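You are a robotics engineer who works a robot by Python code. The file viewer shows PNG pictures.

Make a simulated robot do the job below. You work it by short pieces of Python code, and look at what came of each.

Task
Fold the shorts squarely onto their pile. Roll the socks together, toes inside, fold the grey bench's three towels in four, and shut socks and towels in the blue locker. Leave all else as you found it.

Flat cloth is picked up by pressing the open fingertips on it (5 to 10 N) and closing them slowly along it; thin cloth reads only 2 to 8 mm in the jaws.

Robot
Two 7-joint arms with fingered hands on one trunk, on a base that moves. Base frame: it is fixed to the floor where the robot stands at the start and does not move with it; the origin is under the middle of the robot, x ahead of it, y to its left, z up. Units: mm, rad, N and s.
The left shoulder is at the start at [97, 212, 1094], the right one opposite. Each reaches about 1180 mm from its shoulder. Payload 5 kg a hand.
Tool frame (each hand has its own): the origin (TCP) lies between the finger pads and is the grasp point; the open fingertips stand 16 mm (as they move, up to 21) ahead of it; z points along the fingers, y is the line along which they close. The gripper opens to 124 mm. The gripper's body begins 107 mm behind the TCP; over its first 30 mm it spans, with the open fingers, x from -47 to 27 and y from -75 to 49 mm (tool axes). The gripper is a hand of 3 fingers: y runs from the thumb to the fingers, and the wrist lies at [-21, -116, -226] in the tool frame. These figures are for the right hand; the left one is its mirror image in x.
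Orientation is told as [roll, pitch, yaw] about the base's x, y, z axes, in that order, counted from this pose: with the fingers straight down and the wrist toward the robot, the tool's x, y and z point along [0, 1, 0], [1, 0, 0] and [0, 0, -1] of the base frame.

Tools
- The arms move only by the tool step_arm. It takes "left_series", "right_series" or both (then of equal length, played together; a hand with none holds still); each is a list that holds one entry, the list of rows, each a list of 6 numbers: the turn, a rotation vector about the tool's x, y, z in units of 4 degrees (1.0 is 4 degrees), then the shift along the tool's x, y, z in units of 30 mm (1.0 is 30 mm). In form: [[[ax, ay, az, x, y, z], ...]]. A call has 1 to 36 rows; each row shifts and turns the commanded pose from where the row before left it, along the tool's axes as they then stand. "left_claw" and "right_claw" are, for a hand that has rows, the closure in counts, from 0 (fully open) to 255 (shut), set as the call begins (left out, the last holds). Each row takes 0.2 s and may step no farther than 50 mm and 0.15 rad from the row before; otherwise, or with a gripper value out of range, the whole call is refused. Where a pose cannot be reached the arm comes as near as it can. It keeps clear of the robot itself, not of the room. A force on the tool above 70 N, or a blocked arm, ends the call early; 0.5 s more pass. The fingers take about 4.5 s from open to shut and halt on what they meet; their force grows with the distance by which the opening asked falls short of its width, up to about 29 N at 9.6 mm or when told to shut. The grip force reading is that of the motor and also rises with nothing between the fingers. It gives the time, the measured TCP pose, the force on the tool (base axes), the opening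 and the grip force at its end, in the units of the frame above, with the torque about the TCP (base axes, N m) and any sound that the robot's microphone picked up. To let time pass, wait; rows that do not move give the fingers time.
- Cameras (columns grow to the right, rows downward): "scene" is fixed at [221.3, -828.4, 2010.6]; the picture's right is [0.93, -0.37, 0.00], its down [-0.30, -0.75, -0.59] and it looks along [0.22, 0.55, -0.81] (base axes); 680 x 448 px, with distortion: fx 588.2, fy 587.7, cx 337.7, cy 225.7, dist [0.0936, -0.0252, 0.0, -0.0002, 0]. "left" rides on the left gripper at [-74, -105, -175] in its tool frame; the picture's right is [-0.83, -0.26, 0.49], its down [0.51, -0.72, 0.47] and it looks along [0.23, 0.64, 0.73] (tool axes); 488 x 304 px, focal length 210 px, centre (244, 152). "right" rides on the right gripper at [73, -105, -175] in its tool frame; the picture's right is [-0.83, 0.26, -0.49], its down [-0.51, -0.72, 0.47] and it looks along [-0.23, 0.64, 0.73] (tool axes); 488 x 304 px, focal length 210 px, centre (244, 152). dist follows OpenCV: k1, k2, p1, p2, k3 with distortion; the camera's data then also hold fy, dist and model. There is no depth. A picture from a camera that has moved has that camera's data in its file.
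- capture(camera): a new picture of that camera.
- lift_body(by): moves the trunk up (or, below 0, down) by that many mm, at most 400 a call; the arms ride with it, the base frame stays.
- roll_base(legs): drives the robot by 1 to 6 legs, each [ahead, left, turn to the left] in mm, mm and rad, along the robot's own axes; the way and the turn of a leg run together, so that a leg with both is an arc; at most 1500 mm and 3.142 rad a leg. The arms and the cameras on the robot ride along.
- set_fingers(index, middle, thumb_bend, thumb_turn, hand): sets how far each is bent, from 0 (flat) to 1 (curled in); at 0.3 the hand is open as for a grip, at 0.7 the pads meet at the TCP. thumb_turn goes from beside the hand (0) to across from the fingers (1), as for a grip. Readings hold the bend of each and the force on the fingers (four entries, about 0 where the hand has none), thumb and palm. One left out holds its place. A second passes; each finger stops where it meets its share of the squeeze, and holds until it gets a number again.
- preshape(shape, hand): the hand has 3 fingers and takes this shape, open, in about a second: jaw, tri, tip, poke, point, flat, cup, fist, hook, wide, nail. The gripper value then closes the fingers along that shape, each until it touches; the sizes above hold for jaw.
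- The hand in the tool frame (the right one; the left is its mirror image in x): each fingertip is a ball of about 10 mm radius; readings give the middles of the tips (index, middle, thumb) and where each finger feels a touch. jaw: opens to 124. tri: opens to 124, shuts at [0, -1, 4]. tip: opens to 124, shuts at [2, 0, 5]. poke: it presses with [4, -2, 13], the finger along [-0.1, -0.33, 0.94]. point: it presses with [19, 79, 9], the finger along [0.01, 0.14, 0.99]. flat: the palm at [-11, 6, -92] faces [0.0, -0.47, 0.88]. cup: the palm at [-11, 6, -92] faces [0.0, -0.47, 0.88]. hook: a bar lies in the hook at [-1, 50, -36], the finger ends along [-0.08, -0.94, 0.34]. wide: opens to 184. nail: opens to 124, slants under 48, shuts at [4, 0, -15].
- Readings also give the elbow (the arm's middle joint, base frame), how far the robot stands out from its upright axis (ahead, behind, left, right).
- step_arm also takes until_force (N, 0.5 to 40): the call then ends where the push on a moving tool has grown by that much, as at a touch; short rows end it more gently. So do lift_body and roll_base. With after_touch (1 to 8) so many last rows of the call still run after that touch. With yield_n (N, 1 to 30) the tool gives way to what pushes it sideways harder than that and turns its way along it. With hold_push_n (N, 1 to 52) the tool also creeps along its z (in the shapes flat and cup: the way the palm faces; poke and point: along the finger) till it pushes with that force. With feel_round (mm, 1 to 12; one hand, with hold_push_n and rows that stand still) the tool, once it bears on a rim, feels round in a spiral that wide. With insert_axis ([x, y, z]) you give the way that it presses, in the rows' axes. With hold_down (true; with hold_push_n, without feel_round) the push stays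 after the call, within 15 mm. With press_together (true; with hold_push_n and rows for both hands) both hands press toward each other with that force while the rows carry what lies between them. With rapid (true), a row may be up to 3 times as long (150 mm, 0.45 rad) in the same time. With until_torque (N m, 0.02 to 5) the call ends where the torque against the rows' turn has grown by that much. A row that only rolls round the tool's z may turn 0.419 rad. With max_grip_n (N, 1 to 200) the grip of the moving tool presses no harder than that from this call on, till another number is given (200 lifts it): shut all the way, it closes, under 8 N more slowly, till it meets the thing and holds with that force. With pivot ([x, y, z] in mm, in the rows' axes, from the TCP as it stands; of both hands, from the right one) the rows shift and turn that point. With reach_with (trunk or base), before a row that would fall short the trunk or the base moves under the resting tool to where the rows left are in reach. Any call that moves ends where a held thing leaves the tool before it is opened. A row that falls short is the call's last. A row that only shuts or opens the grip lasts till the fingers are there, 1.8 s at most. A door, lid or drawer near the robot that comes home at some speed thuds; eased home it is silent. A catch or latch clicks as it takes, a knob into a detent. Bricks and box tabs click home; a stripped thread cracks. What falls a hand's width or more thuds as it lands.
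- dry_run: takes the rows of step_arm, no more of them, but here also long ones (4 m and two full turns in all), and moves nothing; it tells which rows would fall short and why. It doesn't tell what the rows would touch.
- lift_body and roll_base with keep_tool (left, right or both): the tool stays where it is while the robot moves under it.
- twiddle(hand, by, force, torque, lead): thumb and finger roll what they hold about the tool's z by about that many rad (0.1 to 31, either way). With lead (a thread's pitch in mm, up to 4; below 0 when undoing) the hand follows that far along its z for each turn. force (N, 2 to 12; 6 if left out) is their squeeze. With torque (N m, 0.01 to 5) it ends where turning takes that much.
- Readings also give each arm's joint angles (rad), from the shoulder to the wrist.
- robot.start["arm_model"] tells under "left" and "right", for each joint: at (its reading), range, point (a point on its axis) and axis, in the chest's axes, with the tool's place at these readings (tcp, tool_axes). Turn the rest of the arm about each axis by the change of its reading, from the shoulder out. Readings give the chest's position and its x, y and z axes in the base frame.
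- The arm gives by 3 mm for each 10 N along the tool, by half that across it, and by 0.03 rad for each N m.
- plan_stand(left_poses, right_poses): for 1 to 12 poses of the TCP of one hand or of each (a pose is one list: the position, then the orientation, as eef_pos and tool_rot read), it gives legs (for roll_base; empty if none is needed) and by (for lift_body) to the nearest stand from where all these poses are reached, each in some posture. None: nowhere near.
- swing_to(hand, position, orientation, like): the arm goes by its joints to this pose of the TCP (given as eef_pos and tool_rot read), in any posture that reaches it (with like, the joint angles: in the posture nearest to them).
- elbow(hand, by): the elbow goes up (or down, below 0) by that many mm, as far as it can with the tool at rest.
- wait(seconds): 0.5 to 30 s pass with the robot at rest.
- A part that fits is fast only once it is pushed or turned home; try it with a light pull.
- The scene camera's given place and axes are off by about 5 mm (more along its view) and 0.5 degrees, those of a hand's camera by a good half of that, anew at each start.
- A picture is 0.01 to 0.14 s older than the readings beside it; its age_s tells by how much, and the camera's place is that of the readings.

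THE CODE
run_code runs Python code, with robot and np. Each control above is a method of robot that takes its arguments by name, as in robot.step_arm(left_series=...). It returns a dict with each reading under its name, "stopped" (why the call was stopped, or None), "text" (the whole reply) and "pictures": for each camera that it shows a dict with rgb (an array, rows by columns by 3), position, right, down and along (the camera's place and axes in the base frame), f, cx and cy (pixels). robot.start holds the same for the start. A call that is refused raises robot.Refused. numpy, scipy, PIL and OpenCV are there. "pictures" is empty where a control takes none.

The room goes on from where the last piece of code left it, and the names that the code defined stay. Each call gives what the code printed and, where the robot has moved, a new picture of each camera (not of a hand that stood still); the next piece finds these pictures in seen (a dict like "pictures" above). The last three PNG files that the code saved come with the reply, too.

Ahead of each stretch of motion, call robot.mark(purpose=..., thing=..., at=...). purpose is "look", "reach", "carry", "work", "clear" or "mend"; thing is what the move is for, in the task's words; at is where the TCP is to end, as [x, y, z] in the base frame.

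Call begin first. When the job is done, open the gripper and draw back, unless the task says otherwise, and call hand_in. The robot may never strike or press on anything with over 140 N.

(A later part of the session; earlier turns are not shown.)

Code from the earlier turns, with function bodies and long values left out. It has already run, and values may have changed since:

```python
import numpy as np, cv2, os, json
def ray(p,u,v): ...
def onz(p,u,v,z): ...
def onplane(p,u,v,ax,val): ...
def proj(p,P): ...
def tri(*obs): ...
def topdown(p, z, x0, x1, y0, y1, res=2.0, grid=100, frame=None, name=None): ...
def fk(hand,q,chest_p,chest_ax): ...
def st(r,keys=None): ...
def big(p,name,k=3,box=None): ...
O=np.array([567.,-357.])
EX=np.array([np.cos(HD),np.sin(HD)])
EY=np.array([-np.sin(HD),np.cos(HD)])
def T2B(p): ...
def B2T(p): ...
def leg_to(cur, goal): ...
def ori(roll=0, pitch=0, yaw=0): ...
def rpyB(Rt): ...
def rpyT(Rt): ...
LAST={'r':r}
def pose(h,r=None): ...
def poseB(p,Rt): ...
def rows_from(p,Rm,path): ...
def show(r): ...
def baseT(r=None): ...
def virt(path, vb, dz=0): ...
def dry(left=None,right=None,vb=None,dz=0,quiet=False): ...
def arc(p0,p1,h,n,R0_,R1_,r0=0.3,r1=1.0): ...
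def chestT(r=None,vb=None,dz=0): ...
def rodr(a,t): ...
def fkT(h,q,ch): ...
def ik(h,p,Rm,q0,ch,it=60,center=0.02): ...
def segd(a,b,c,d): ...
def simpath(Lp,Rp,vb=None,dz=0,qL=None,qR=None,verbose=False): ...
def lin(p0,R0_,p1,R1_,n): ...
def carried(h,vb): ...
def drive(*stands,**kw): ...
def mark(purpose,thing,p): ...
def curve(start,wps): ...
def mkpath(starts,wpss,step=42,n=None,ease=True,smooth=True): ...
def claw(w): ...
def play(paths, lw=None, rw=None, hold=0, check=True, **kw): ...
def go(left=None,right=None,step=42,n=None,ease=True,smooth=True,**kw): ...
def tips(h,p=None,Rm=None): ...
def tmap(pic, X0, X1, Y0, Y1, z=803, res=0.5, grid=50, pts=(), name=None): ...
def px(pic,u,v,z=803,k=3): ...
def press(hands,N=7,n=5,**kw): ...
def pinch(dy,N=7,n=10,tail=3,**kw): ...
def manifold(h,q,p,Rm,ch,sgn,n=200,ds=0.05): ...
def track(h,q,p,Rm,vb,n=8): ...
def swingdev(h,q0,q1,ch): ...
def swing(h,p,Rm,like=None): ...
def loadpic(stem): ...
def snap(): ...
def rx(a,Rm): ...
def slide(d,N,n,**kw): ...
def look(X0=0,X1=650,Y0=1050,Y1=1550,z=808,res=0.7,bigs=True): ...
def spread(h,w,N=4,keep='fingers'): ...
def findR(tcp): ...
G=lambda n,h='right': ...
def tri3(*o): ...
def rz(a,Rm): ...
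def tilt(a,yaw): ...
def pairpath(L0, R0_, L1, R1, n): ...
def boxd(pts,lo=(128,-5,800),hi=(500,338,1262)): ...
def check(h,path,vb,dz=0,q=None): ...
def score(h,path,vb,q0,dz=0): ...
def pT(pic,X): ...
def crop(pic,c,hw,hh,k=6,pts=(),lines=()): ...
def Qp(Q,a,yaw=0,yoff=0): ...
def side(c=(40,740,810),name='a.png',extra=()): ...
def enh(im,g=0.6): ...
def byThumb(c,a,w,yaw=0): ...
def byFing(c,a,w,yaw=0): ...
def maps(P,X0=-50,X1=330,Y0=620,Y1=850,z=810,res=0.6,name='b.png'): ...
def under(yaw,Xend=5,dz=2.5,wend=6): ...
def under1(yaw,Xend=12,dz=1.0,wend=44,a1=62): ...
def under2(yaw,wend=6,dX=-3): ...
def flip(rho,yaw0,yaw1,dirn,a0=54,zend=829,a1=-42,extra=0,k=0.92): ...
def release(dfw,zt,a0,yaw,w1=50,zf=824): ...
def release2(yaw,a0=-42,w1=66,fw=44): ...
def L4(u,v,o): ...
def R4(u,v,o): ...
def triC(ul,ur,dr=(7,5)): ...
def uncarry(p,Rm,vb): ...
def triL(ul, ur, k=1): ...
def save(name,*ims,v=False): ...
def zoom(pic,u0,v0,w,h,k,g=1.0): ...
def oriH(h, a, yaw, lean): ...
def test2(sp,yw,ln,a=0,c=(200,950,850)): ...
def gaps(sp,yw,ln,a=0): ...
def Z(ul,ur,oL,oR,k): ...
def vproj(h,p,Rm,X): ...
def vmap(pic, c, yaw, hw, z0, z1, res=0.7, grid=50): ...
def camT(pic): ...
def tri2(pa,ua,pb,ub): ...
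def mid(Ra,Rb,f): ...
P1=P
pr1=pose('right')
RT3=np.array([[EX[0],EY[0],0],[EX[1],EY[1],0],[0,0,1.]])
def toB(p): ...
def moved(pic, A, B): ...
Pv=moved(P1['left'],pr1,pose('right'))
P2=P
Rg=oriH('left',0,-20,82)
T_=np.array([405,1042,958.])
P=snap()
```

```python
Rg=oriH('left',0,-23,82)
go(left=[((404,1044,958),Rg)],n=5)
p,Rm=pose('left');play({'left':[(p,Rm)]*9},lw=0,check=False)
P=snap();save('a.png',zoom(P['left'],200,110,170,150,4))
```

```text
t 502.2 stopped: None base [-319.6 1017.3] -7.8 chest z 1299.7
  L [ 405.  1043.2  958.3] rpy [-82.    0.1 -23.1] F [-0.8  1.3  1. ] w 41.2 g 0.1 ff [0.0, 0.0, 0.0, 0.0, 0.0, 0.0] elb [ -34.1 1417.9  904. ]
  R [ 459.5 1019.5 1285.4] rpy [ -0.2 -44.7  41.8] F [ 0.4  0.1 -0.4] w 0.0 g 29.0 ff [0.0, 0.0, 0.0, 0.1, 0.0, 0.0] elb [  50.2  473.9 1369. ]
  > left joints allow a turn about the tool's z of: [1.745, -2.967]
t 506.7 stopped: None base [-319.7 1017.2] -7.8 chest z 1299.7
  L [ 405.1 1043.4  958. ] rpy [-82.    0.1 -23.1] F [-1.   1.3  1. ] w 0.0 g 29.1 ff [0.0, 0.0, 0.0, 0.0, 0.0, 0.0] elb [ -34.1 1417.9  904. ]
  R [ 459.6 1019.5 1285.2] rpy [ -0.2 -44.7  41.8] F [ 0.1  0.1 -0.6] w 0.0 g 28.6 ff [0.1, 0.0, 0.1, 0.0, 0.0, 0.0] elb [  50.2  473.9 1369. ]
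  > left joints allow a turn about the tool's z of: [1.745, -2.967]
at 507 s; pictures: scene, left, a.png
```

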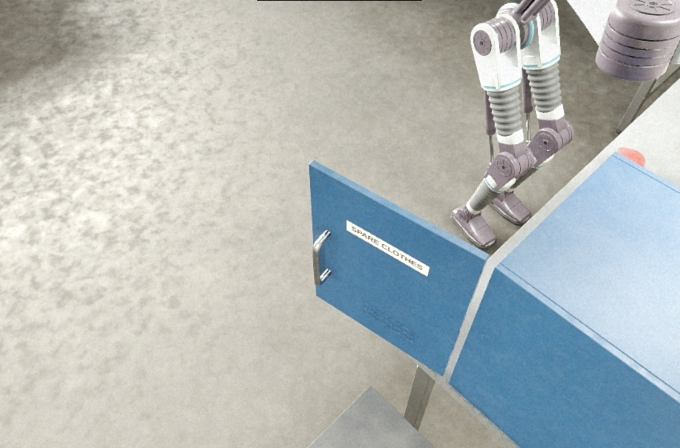

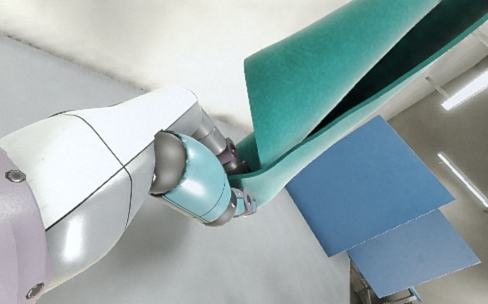

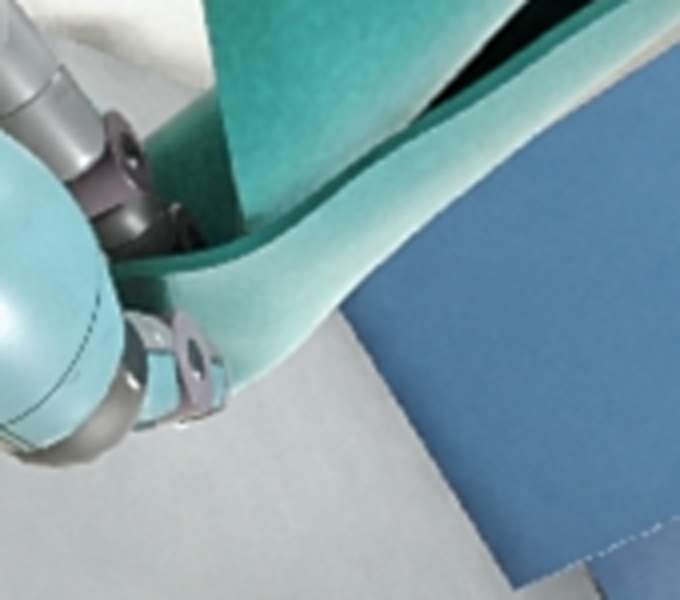

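```python
def fr(n0,face,s_,lat,z): 
    f=np.array([np.cos(np.radians(face)),np.sin(np.radians(face))]);return np.r_[np.array(n0)+f*s_+np.array([-f[1],f[0]])*lat,z]
n0=(412,1168);face=25;hs=161
Lw=[((385,1140,1020),oriH('left',0,-15,62)),((320,1250,1105),oriH('left',5,5,28)),(fr(n0,face,-80,hs,1140),tilt(10,face-5))]
Rw=[((455,1012,1290),tilt(40,40)),((432,995,1235),tilt(25,35)),(fr(n0,face,-80,-hs,1140),tilt(10,face+5))]
ps=mkpath([pose('left'),pose('right')],[Lw,Rw],30);print(len(ps[0]),[round(np.linalg.norm(a[0]-b[0])) for a,b in zip(*ps)])
later=[(207,935,5),(100,900,25),(15,830,35)]
check('left',Lw+[(fr(n0,face,s_,hs,z),tilt(a,face-5)) for s_,z,a in later],baseT(),q=LAST['r']['left_joint angles'])
check('right',Rw+[(fr(n0,face,s_,-hs,z),tilt(a,face+5)) for s_,z,a in later],baseT(),q=LAST['r']['right_joint angles'])
```

```text
20 [329, 321, 314, 310, 307, 305, 303, 302, 302, 302, 304, 306, 307, 309, 311, 313, 316, 319, 321, 322]
   l [ 385 1140 1020] [0.66, 0.8, -0.16, 1.85, 1.63, -0.98, 0.5] err 0 0.0 elb [ -62.4 1537.6  976.5] locker 954
   l [ 320 1250 1105] [0.53, 1.32, -0.03, 2.33, 1.03, -1.08, 1.24] err 0 0.0 elb [-118.8 1671.1 1177.2] locker 954
   l [ 271.5 1280.1 1140. ] [1.36, 1.29, -0.77, 2.5, 0.81, -1.8, 1.43] err 0 0.0 elb [ -29.  1648.2 1225.1] locker 913
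   l [ 531.6 1401.4  935. ] [1.24, 1.1, -0.92, 1.69, 0.64, -1.2, 1.08] err 0 0.0 elb [  17.2 1602.8 1150.2] locker 954
   l [ 434.6 1356.2  900. ] [0.95, 1.2, -0.95, 2.06, 0.03, -1.24, 1.56] err 0 0.0 elb [ -50.5 1633.7 1133.9] locker 954
   l [ 357.6 1320.3  830. ] [0.67, 1.12, -0.94, 2.13, -0.44, -1.35, 1.75] err 0 0.0 elb [ -90.7 1621.3 1072.2] locker 926
   r [ 455 1012 1290] [2.15, 0.69, -1.61, 1.91, 0.79, -0.46, 0.99] err 0 0.0 elb [  49.8  473.5 1367.5] locker 189
   r [ 432  995 1235] [2.1, 0.67, -1.53, 1.93, 1.03, -0.76, 0.8] err 0 0.0 elb [  59.8  480.5 1349. ] locker 180
   r [ 407.5  988.3 1140. ] [1.97, 0.61, -1.48, 1.92, 1.07, -1.02, 0.78] err 0 0.0 elb [  82.1  501.7 1301.4] locker 175
   r [ 667.6 1109.6  935. ] [1.73, -0.08, -1.42, 0.65, 1.24, -0.76, 0.09] err 0 0.0 elb [ 176.3  808.8 1193. ] locker 470
   r [ 570.7 1064.3  900. ] [1.5, 0.33, -1.39, 1.39, 0.5, -0.56, 0.74] err 0 0.0 elb [ 106.   623.7 1093. ] locker 287
   r [ 493.6 1028.4  830. ] [1.16, 0.45, -1.19, 1.57, 0.04, -0.44, 0.89] err 0 0.0 elb [  1.4 581.9 982.9] locker 275
at 507 s; pictures: none, as the robot has not moved
```

```python
import inspect
print(len(ps[0]),ps[0][-1][0],ps[1][-1][0])
print(pose('left')[0],pose('right')[0],baseT())
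```

```text
20 [ 271.5 1280.1 1140. ] [ 407.5  988.3 1140. ]
[ 405.1 1043.4  958. ] [ 459.6 1019.5 1285.2] [-319.7 1017.2   -7.8]
at 507 s; pictures: none, as the robot has not moved
```

```python
P=snap()
print(type(P),P.keys())
from PIL import Image
save('a.png',np.array(Image.fromarray(P['scene']['rgb']).resize((1360,896),Image.LANCZOS)))
save('b.png',np.hstack([P['left']['rgb'],P['right']['rgb']]))
for i in range(0,20,2): print(i,ps[0][i][0].round(),ps[1][i][0].round(),round(np.linalg.norm(ps[0][i][0]-ps[1][i][0])))
print(check('left',ps[0],baseT()))
```

```text
<class 'dict'> dict_keys(['left', 'right'])
Traceback (most recent call last):
  File "code166", line 4, in <module>
    save('a.png',np.array(Image.fromarray(P['scene']['rgb']).resize((1360,896),Image.LANCZOS)))
                                          ~^^^^^^^^^
KeyError: 'scene'
at 507 s; pictures: none, as the robot has not moved
```

```python
r=robot.capture(camera='scene'); print(r.keys() if isinstance(r,dict) else r)
S=r['pictures']['scene']
save('a.png',np.array(Image.fromarray(S['rgb']).resize((1360,896),Image.LANCZOS)))
save('b.png',np.hstack([P['left']['rgb'],P['right']['rgb']]))
for i in range(0,20,2): print(i,ps[0][i][0].round(),ps[1][i][0].round(),round(np.linalg.norm(ps[0][i][0]-ps[1][i][0])))
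print(check('left',ps[0],baseT()))
```

```text
dict_keys(['stopped', 'text', 'taken', 'pictures'])
0 [ 404. 1054.  965.] [ 459. 1019. 1286.] 329
2 [ 396. 1099.  993.] [ 458. 1016. 1290.] 314
4 [ 385. 1141. 1021.] [ 455. 1012. 1290.] 307
6 [ 371. 1176. 1046.] [ 451. 1008. 1285.] 303
8 [ 354. 1207. 1069.] [ 445. 1003. 1272.] 302
10 [ 336. 1233. 1089.] [ 438.  998. 1254.] 304
12 [ 319. 1251. 1106.] [ 432.  995. 1234.] 307
14 [ 304. 1264. 1119.] [ 425.  992. 1210.] 311
16 [ 288. 1274. 1131.] [ 417.  990. 1179.] 316
18 [ 274. 1280. 1139.] [ 409.  989. 1147.] 321
   l [ 403.6 1054.   964.5] [0.79, 0.71, -0.45, 1.59, 2.08, -0.85, 0.17] err 0 0.0 elb [ -19.2 1493.2  961.9] locker 954
   l [ 400.3 1074.7  977.4] [0.73, 0.69, -0.32, 1.65, 1.92, -0.91, 0.27] err 0 0.0 elb [ -34.7 1491.2  950.7] locker 954
   l [ 395.6 1099.2  992.8] [0.7, 0.72, -0.24, 1.73, 1.8, -0.95, 0.36] err 0 0.0 elb [ -46.1 1504.2  954.7] locker 954
   l [ 390.4 1121.6 1007.4] [0.68, 0.76, -0.19, 1.79, 1.71, -0.96, 0.43] err 0 0.0 elb [ -55.  1521.7  965.2] locker 954
   l [ 384.7 1140.9 1020.7] [0.66, 0.81, -0.16, 1.86, 1.63, -0.97, 0.5] err 0 0.0 elb [ -62.7 1541.5  980.4] locker 954
   l [ 378.2 1158.5 1033.2] [0.64, 0.87, -0.14, 1.92, 1.56, -0.96, 0.59] err 0 0.0 elb [ -71.9 1564.2 1000.2] locker 954
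   l [ 370.7 1175.6 1045.5] [0.62, 0.94, -0.13, 1.99, 1.48, -0.94, 0.69] err 0 0.0 elb [ -81.3 1587.3 1024.4] locker 954
   l [ 362.5 1191.7 1057.4] [0.6, 1.02, -0.11, 2.05, 1.41, -0.94, 0.78] err 0 0.0 elb [ -90.6 1609.5 1052. ] locker 954
   l [ 353.9 1206.8 1068.7] [0.58, 1.1, -0.09, 2.11, 1.33, -0.93, 0.88] err 0 0.0 elb [ -99.7 1629.7 1082.2] locker 954
   l [ 345.  1220.5 1079.3] [0.55, 1.18, -0.08, 2.17, 1.26, -0.94, 0.98] err 0 0.0 elb [-107.9 1647.  1114. ] locker 954
   l [ 336.1 1232.5 1089.1] [0.53, 1.25, -0.06, 2.23, 1.18, -0.95, 1.09] err 0 0.0 elb [-114.7 1660.9 1146.1] locker 954
   l [ 327.5 1242.6 1097.9] [0.52, 1.32, -0.06, 2.28, 1.1, -0.98, 1.18] err 0 0.0 elb [-119.1 1671.2 1177. ] locker 954
   l [ 319.3 1250.6 1105.6] [0.55, 1.38, -0.08, 2.33, 1.03, -1.03, 1.28] err 0 0.0 elb [-119.9 1677.4 1203.9] locker 954
   l [ 311.4 1257.4 1112.6] [0.65, 1.41, -0.16, 2.37, 0.99, -1.13, 1.33] err 0 0.0 elb [-113.8 1678.6 1219.9] locker 954
   l [ 303.6 1263.9 1119.2] [0.78, 1.4, -0.27, 2.4, 0.95, -1.25, 1.36] err 0 0.0 elb [-104.2 1676.6 1224.1] locker 954
   l [ 295.9 1269.6 1125.2] [0.93, 1.39, -0.39, 2.43, 0.92, -1.38, 1.38] err 0 0.0 elb [ -91.1 1672.8 1225. ] locker 954
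   l [ 288.2 1274.4 1130.7] [1.09, 1.37, -0.53, 2.46, 0.89, -1.5, 1.4] err 0 0.0 elb [ -75.3 1667.9 1227.8] locker 954
   l [ 280.5 1277.9 1135.4] [1.28, 1.35, -0.7, 2.48, 0.86, -1.63, 1.43] err 0 0.0 elb [ -57.2 1662.  1234.7] locker 938
   l [ 274.5 1279.6 1138.6] [1.46, 1.34, -0.88, 2.49, 0.84, -1.71, 1.46] err 0 0.0 elb [ -41.7 1656.9 1246.7] locker 922
   l [ 271.5 1280.1 1140. ] [1.6, 1.34, -1.04, 2.5, 0.84, -1.74, 1.49] err 0 0.0 elb [ -34.5 1654.9 1260.5] locker 913
None
at 507 s; pictures: a.png, b.png
```

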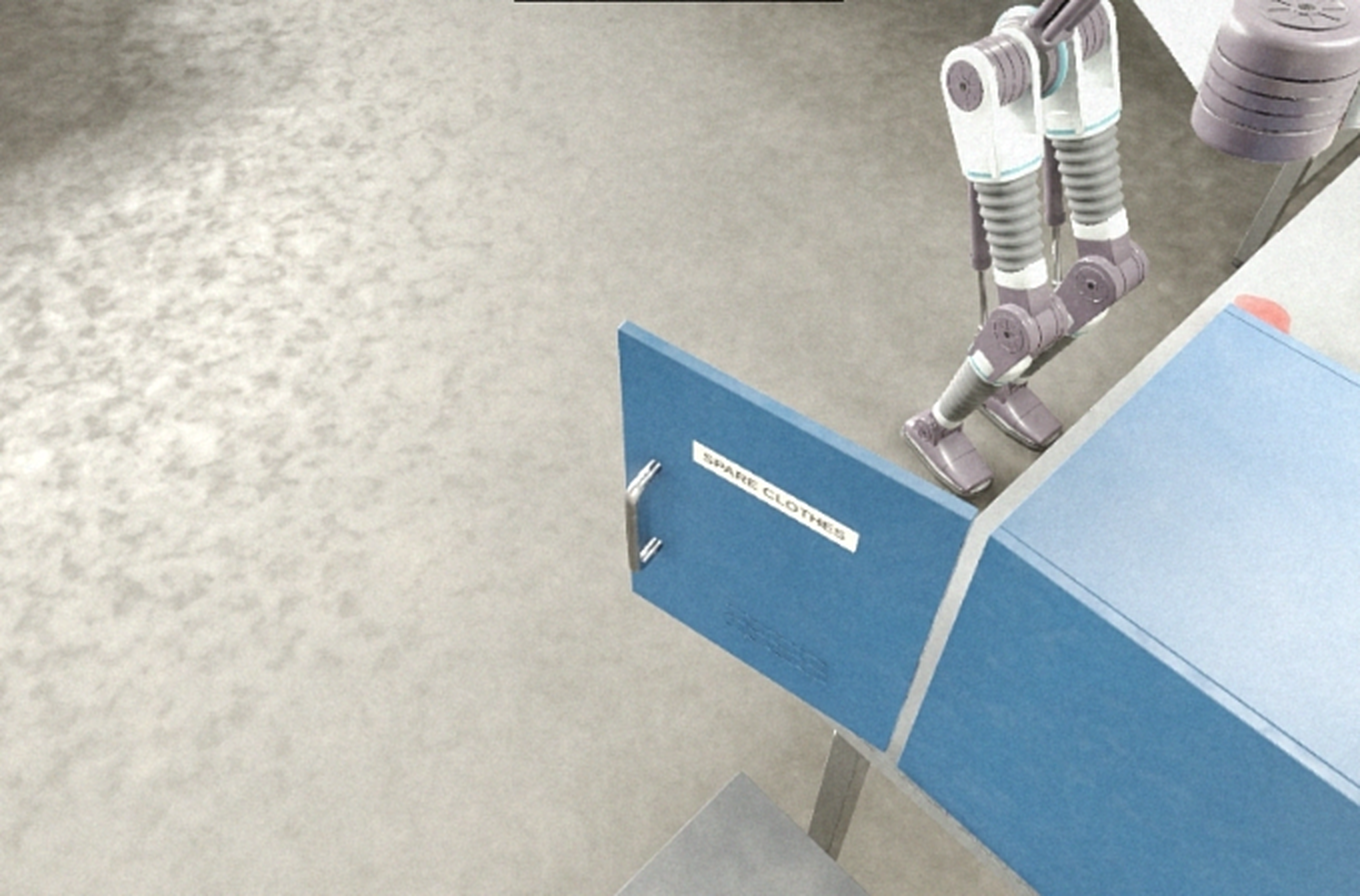

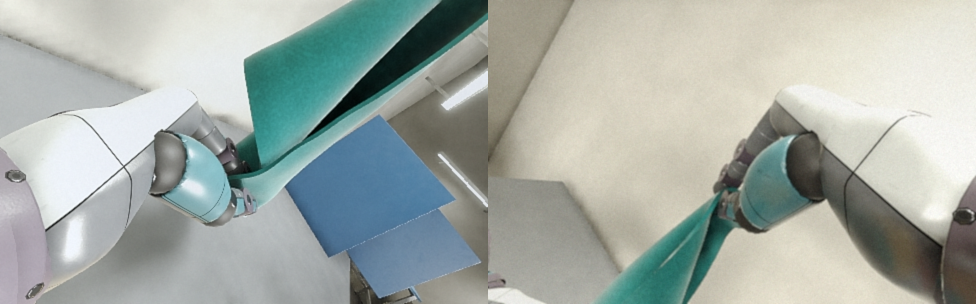

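```python
mark('work','teal towel',ps[0][-1][0])
r=play({'left':ps[0],'right':ps[1]})
P=snap()
save('a.png',np.array(Image.fromarray(np.hstack([P['left']['rgb'],P['right']['rgb']])).resize((1952,608),Image.LANCZOS)))
```

```text
t 511.5 stopped: None base [-319.7 1017.2] -7.8 chest z 1300.1
  L [ 270.7 1281.  1140. ] rpy [ -0.3 -10.   20. ] F [ 0.7  0.4 -1.1] w 0.0 g 29.1 ff [0.0, 0.0, 0.0, 0.0, 0.1, 0.0] elb [ -20.8 1627.7 1158.9]
  R [ 407.4  989.  1140.4] rpy [  0.2 -10.2  30. ] F [ 0.3  0.4 -0.4] w 0.0 g 28.9 ff [0.0, 0.0, 0.0, 0.0, 0.0, 0.0] elb [  58.   545.3 1496. ]
  > left joints allow a turn about the tool's z of: [4.538, -0.175]
  > right joints allow a turn about the tool's z of: [2.443, -0.175]
at 512 s; pictures: scene, right, left, a.png
```

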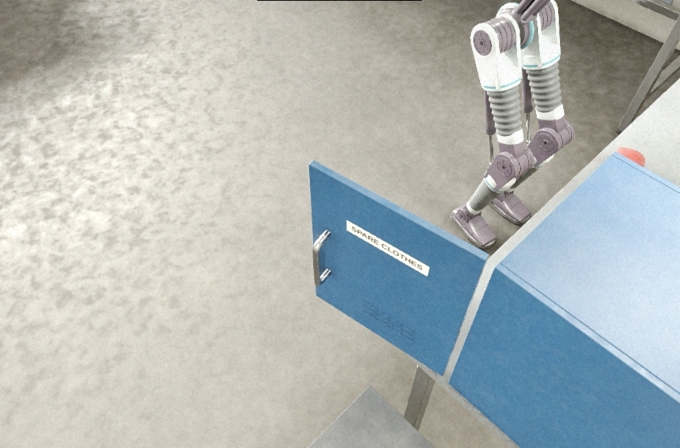

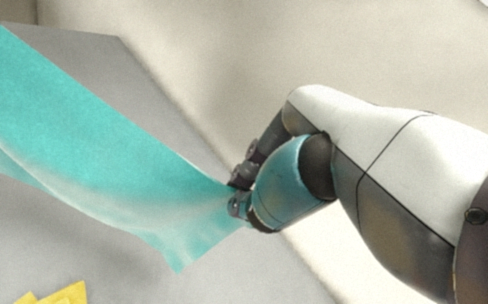

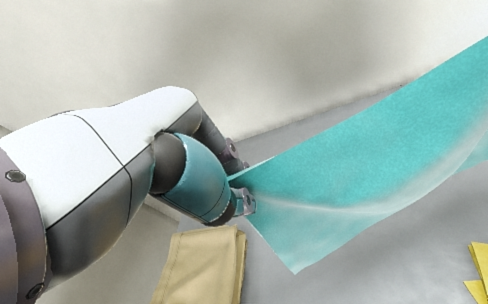

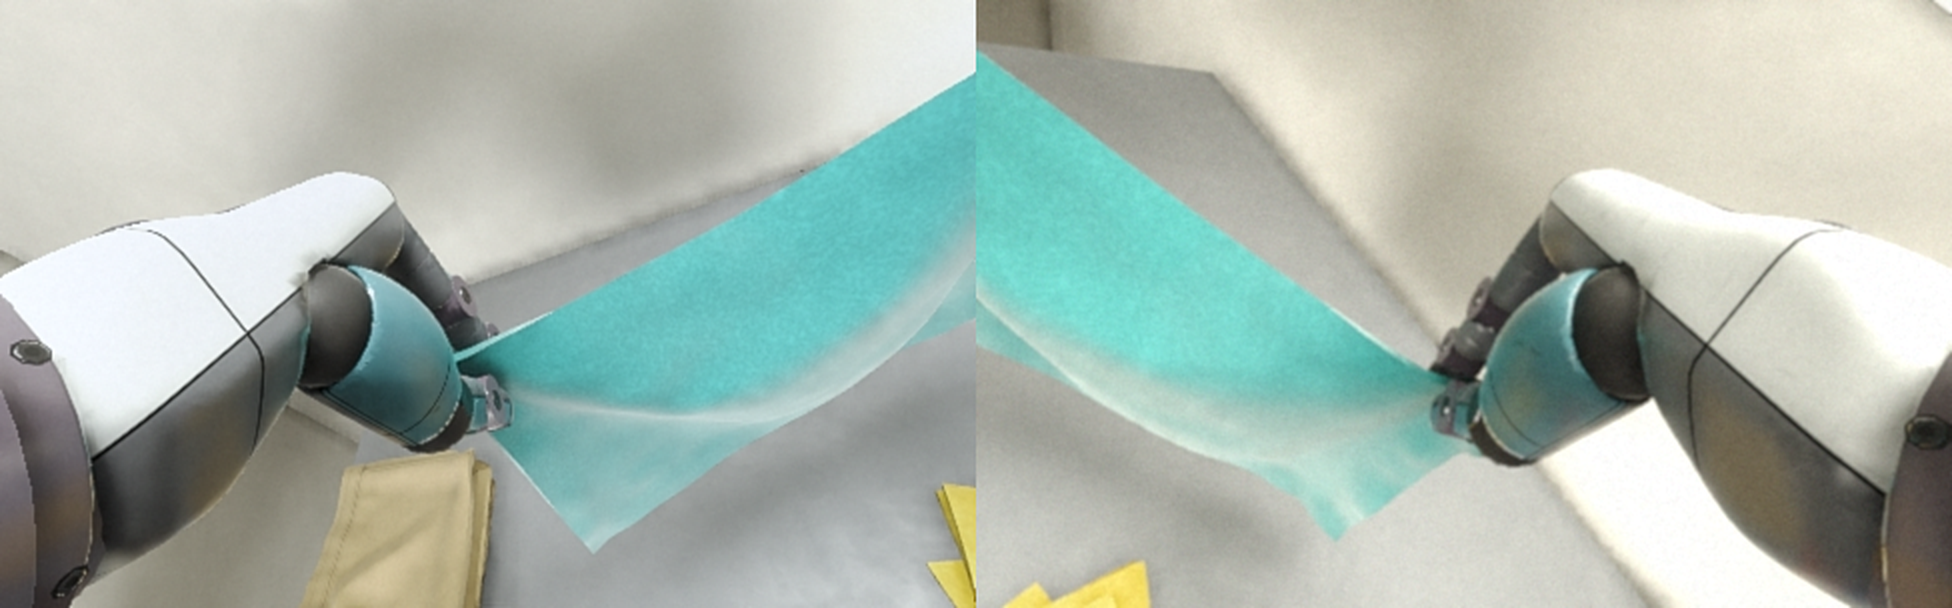

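```python
def rayT(pic,u,v):
    a=np.array(px(pic,u,v,800,1),float); b=np.array(px(pic,u,v,900,1),float)
    return a,b
print(px(P['left'],296.5,276.5,850,1))
def tofr(p,n0=n0,face=face):
    c,s=np.cos(np.radians(face)),np.sin(np.radians(face))
    d=np.array(p[:2])-np.array(n0[:2]); return np.array([d@[c,s],d@[-s,c]])
for h,uv in (('left',(296.5,276.5)),('right',(180.5,270))):
    for z in (810,830,850,870,890):
        p=px(P[h],*uv,z,1); print(h,z,np.round(p),tofr(p).round(), round(np.linalg.norm(np.array([p[0],p[1],z])-pose(h)[0])))
save('a.png',zoom(P['left'],200,140,288,164,5),zoom(P['right'],0,140,288,164,5),v=True)
```

```text
[ 255.8 1336.9  850. ]
left 810 [ 263. 1352.  810.] [-57. 230.] 338
left 830 [ 260. 1345.  830.] [-64. 224.] 317
left 850 [ 256. 1337.  850.] [-70. 219.] 296
left 870 [ 252. 1329.  870.] [-77. 214.] 275
left 890 [ 248. 1322.  890.] [-84. 208.] 254
right 810 [448. 964. 810.] [ -53. -200.] 334
right 830 [440. 965. 830.] [ -60. -196.] 313
right 850 [432. 965. 850.] [ -67. -192.] 292
right 870 [424. 966. 870.] [ -74. -188.] 272
right 890 [416. 967. 890.] [ -81. -184.] 252
at 512 s; pictures: a.png
```

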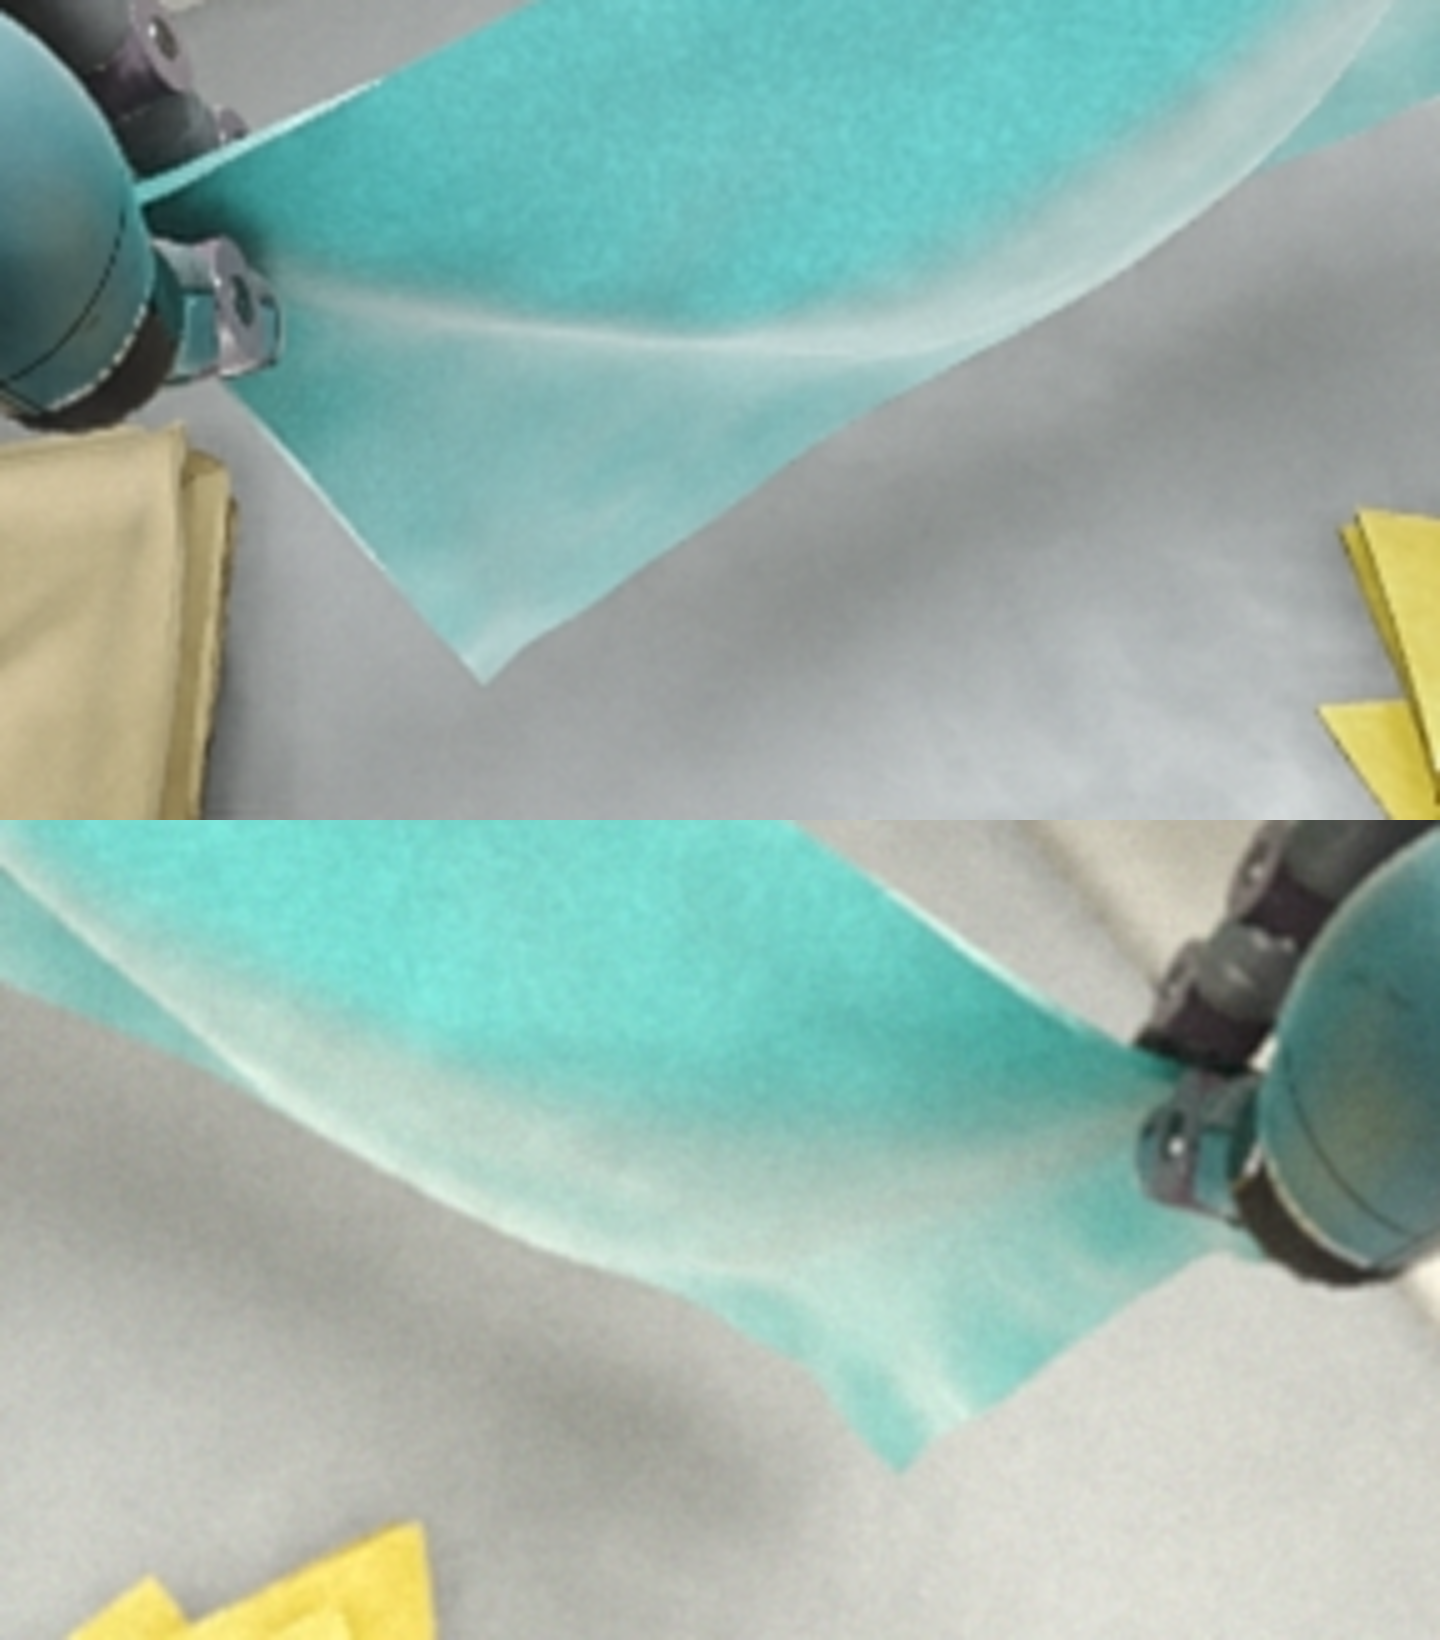

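```python
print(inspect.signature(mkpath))
def pp(s_,z,a,hs_=None,dl=0,yw=5):
    hs_=hs if hs_ is None else hs_
    return ((fr(n0,face,s_,hs_+dl,z),tilt(a,face-yw)),(fr(n0,face,s_,-hs_+dl,z),tilt(a,face+yw)))
W=[pp(-20,1085,5),pp(90,1010,0),pp(207,935,0)]
ps=mkpath([pose('left'),pose('right')],[[w[0] for w in W],[w[1] for w in W]],step=22)
print(len(ps[0]))
check('right',ps[1][::3]+[ps[1][-1]],baseT()); check('left',ps[0][::3]+[ps[0][-1]],baseT())
dry(left=ps[0],right=ps[1])
```

```text
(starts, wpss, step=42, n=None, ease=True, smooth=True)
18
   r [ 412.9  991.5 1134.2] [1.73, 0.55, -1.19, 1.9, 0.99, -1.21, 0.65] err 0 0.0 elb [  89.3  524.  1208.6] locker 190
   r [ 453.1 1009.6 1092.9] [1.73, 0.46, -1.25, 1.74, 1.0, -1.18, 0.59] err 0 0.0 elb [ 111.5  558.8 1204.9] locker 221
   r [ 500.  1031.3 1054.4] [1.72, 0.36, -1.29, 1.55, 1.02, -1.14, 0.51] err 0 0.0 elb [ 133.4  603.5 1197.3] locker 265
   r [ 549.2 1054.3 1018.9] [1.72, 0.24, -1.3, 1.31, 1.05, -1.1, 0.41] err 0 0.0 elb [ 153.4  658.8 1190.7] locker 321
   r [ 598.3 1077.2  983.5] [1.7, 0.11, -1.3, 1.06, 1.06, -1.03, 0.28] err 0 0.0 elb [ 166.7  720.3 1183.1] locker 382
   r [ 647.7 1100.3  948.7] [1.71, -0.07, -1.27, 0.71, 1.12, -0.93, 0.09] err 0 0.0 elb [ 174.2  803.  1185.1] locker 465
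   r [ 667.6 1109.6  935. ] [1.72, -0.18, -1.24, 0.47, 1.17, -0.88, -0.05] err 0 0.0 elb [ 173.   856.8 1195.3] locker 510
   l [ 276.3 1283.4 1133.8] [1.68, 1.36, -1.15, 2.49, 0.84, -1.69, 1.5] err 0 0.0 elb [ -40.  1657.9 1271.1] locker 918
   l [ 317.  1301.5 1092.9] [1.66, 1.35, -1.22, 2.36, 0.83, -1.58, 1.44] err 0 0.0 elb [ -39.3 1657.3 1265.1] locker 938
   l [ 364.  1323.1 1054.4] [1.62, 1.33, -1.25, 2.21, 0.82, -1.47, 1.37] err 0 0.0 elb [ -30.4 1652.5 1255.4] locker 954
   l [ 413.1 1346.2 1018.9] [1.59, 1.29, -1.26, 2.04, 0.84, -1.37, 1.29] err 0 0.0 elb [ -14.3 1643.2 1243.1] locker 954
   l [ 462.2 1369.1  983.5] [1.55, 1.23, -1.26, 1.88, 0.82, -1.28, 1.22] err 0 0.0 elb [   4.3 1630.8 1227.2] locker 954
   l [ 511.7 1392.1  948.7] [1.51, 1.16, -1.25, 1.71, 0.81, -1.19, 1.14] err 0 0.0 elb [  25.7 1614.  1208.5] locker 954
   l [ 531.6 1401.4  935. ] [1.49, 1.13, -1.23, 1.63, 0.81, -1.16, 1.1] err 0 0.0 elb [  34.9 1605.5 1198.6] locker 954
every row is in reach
at 515 s; pictures: scene
```

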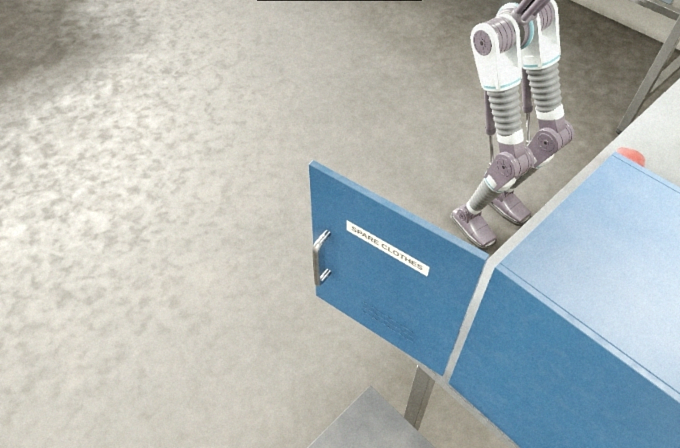

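```python
mark('work','teal towel',ps[0][-1][0])
r=play({'left':ps[0],'right':ps[1]})
P=snap()
save('a.png',np.array(Image.fromarray(np.hstack([P['left']['rgb'],P['right']['rgb']])).resize((1952,608),Image.LANCZOS)))
maps(P,250,750,900,1480,803,0.7,'b.png')
```

```text
t 518.8 stopped: None base [-319.6 1017.3] -7.8 chest z 1299.6
  L [ 531.1 1402.2  934.4] rpy [ 0.3  0.1 19.8] F [ 1.   0.2 -0.9] w 0.0 g 29.1 ff [0.1, 0.0, 0.0, 0.0, 0.0, 0.1] elb [  21.9 1573.4 1093.1]
  R [ 667.8 1109.2  933.8] rpy [ 0.2  0.  30.1] F [-0.1  0.9 -0.5] w 0.0 g 29.1 ff [0.0, 0.1, 0.0, 0.0, 0.1, 0.1] elb [ 180.  853. 1230.]
  > left joints allow a turn about the tool's z of: [3.316, -2.443]
  > right joints allow a turn about the tool's z of: [0.873, 0.0]
at 519 s; pictures: scene, right, left, a.png, b.png
```

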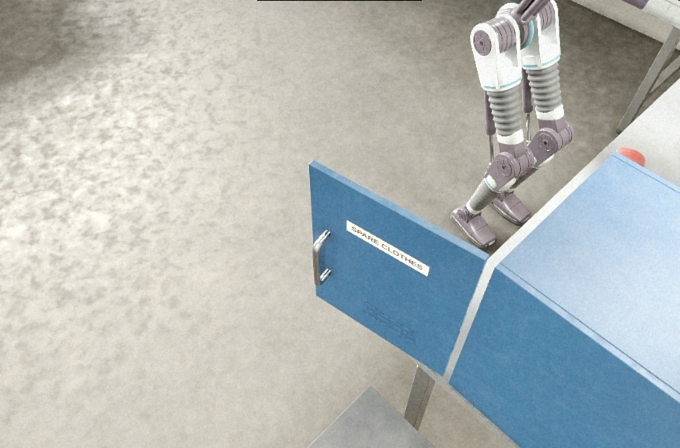

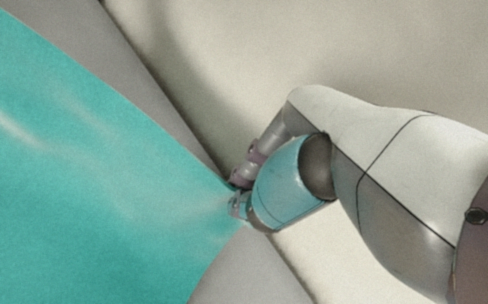

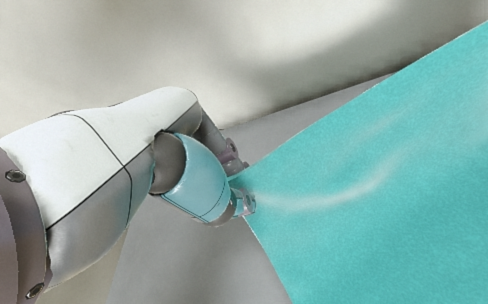

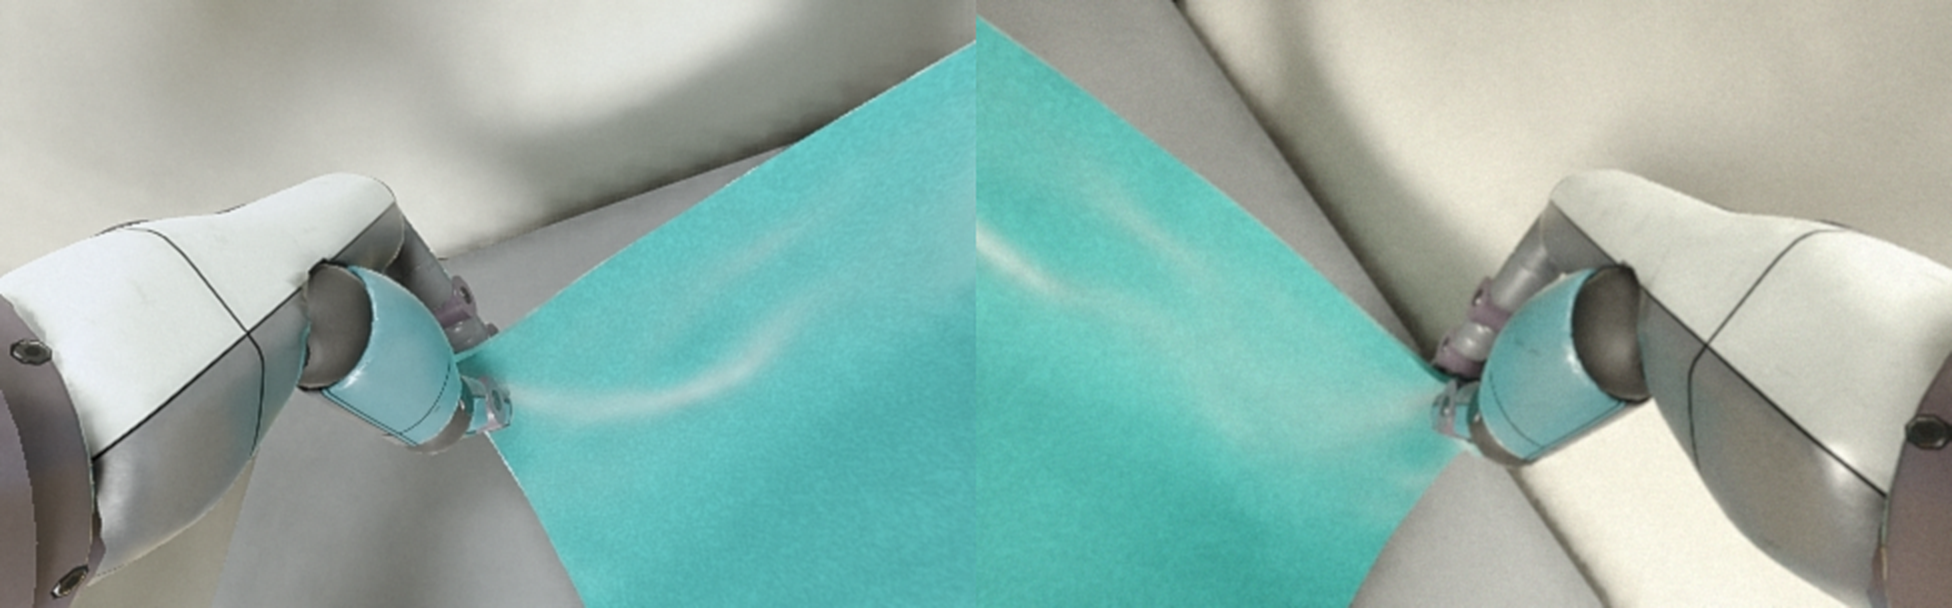

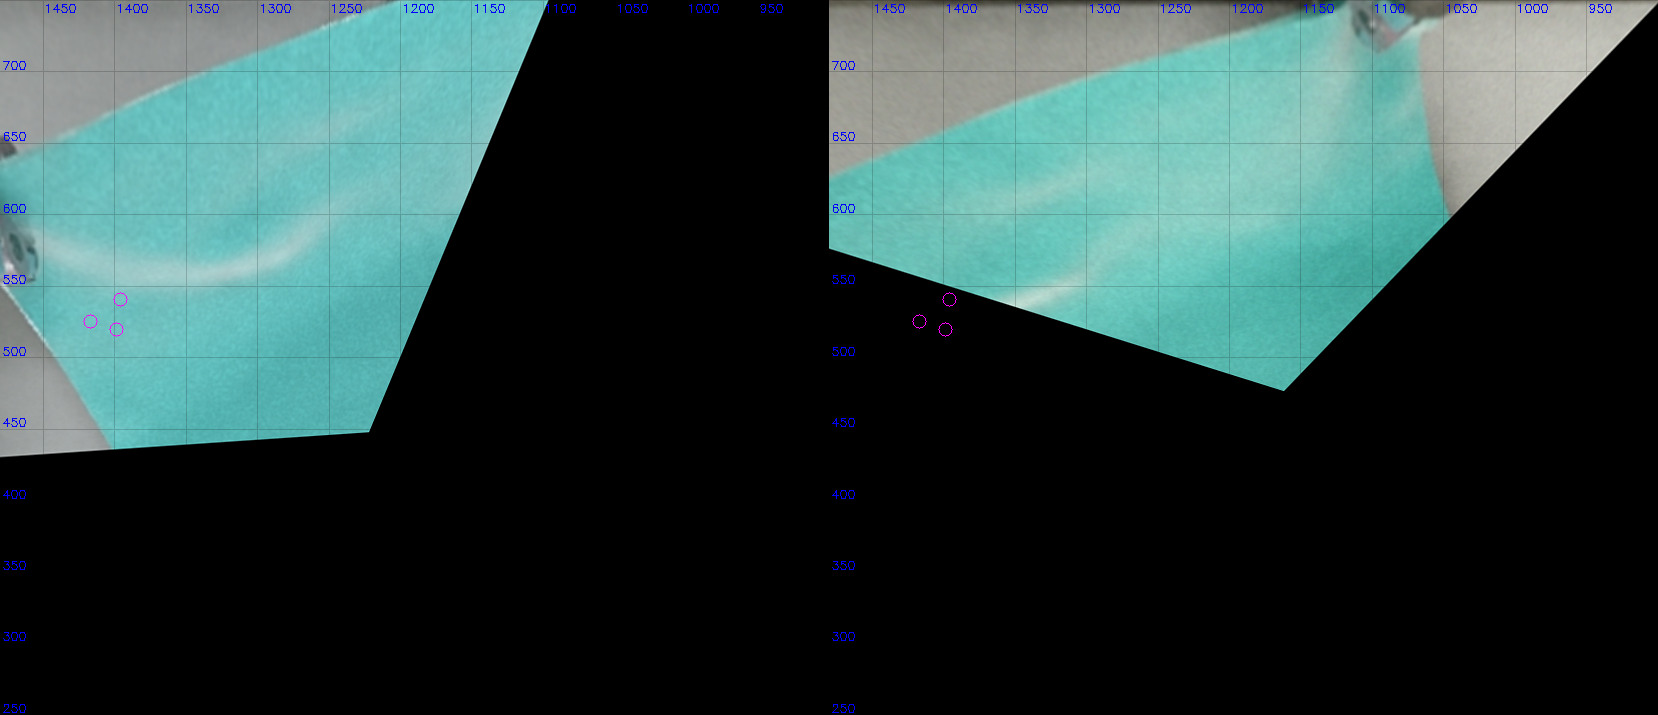

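```python
W=[pp(150,928,2),pp(95,908,5)]
ps=mkpath([pose('left'),pose('right')],[[w[0] for w in W],[w[1] for w in W]],step=18)
mark('work','teal towel',ps[0][-1][0])
r=play({'left':ps[0],'right':ps[1]})
P=snap()
save('a.png',np.array(Image.fromarray(np.hstack([P['left']['rgb'],P['right']['rgb']])).resize((1952,608),Image.LANCZOS)))
maps(P,250,750,900,1480,803,0.7,'b.png')
```

```text
t 521.3 stopped: None base [-319.7 1017.2] -7.8 chest z 1300.8
  L [ 430.3 1352.8  907.8] rpy [-0.1 -4.8 20.4] F [ 0.7  0.1 -0.9] w 0.0 g 29.4 ff [0.0, 0.0, 0.0, 0.0, 0.0, 0.0] elb [ -41.5 1611.6 1094.1]
  R [ 566.7 1062.4  908.3] rpy [-0.3 -4.9 29.8] F [ 0.   0.6 -0.1] w 0.0 g 28.5 ff [0.0, 0.1, 0.0, 0.1, 0.1, 0.0] elb [ 162.3  665.7 1224.1]
  > left joints allow a turn about the tool's z of: [4.014, -0.873]
  > right joints allow a turn about the tool's z of: [2.094, -1.222]
at 522 s; pictures: scene, right, left, a.png, b.png
```

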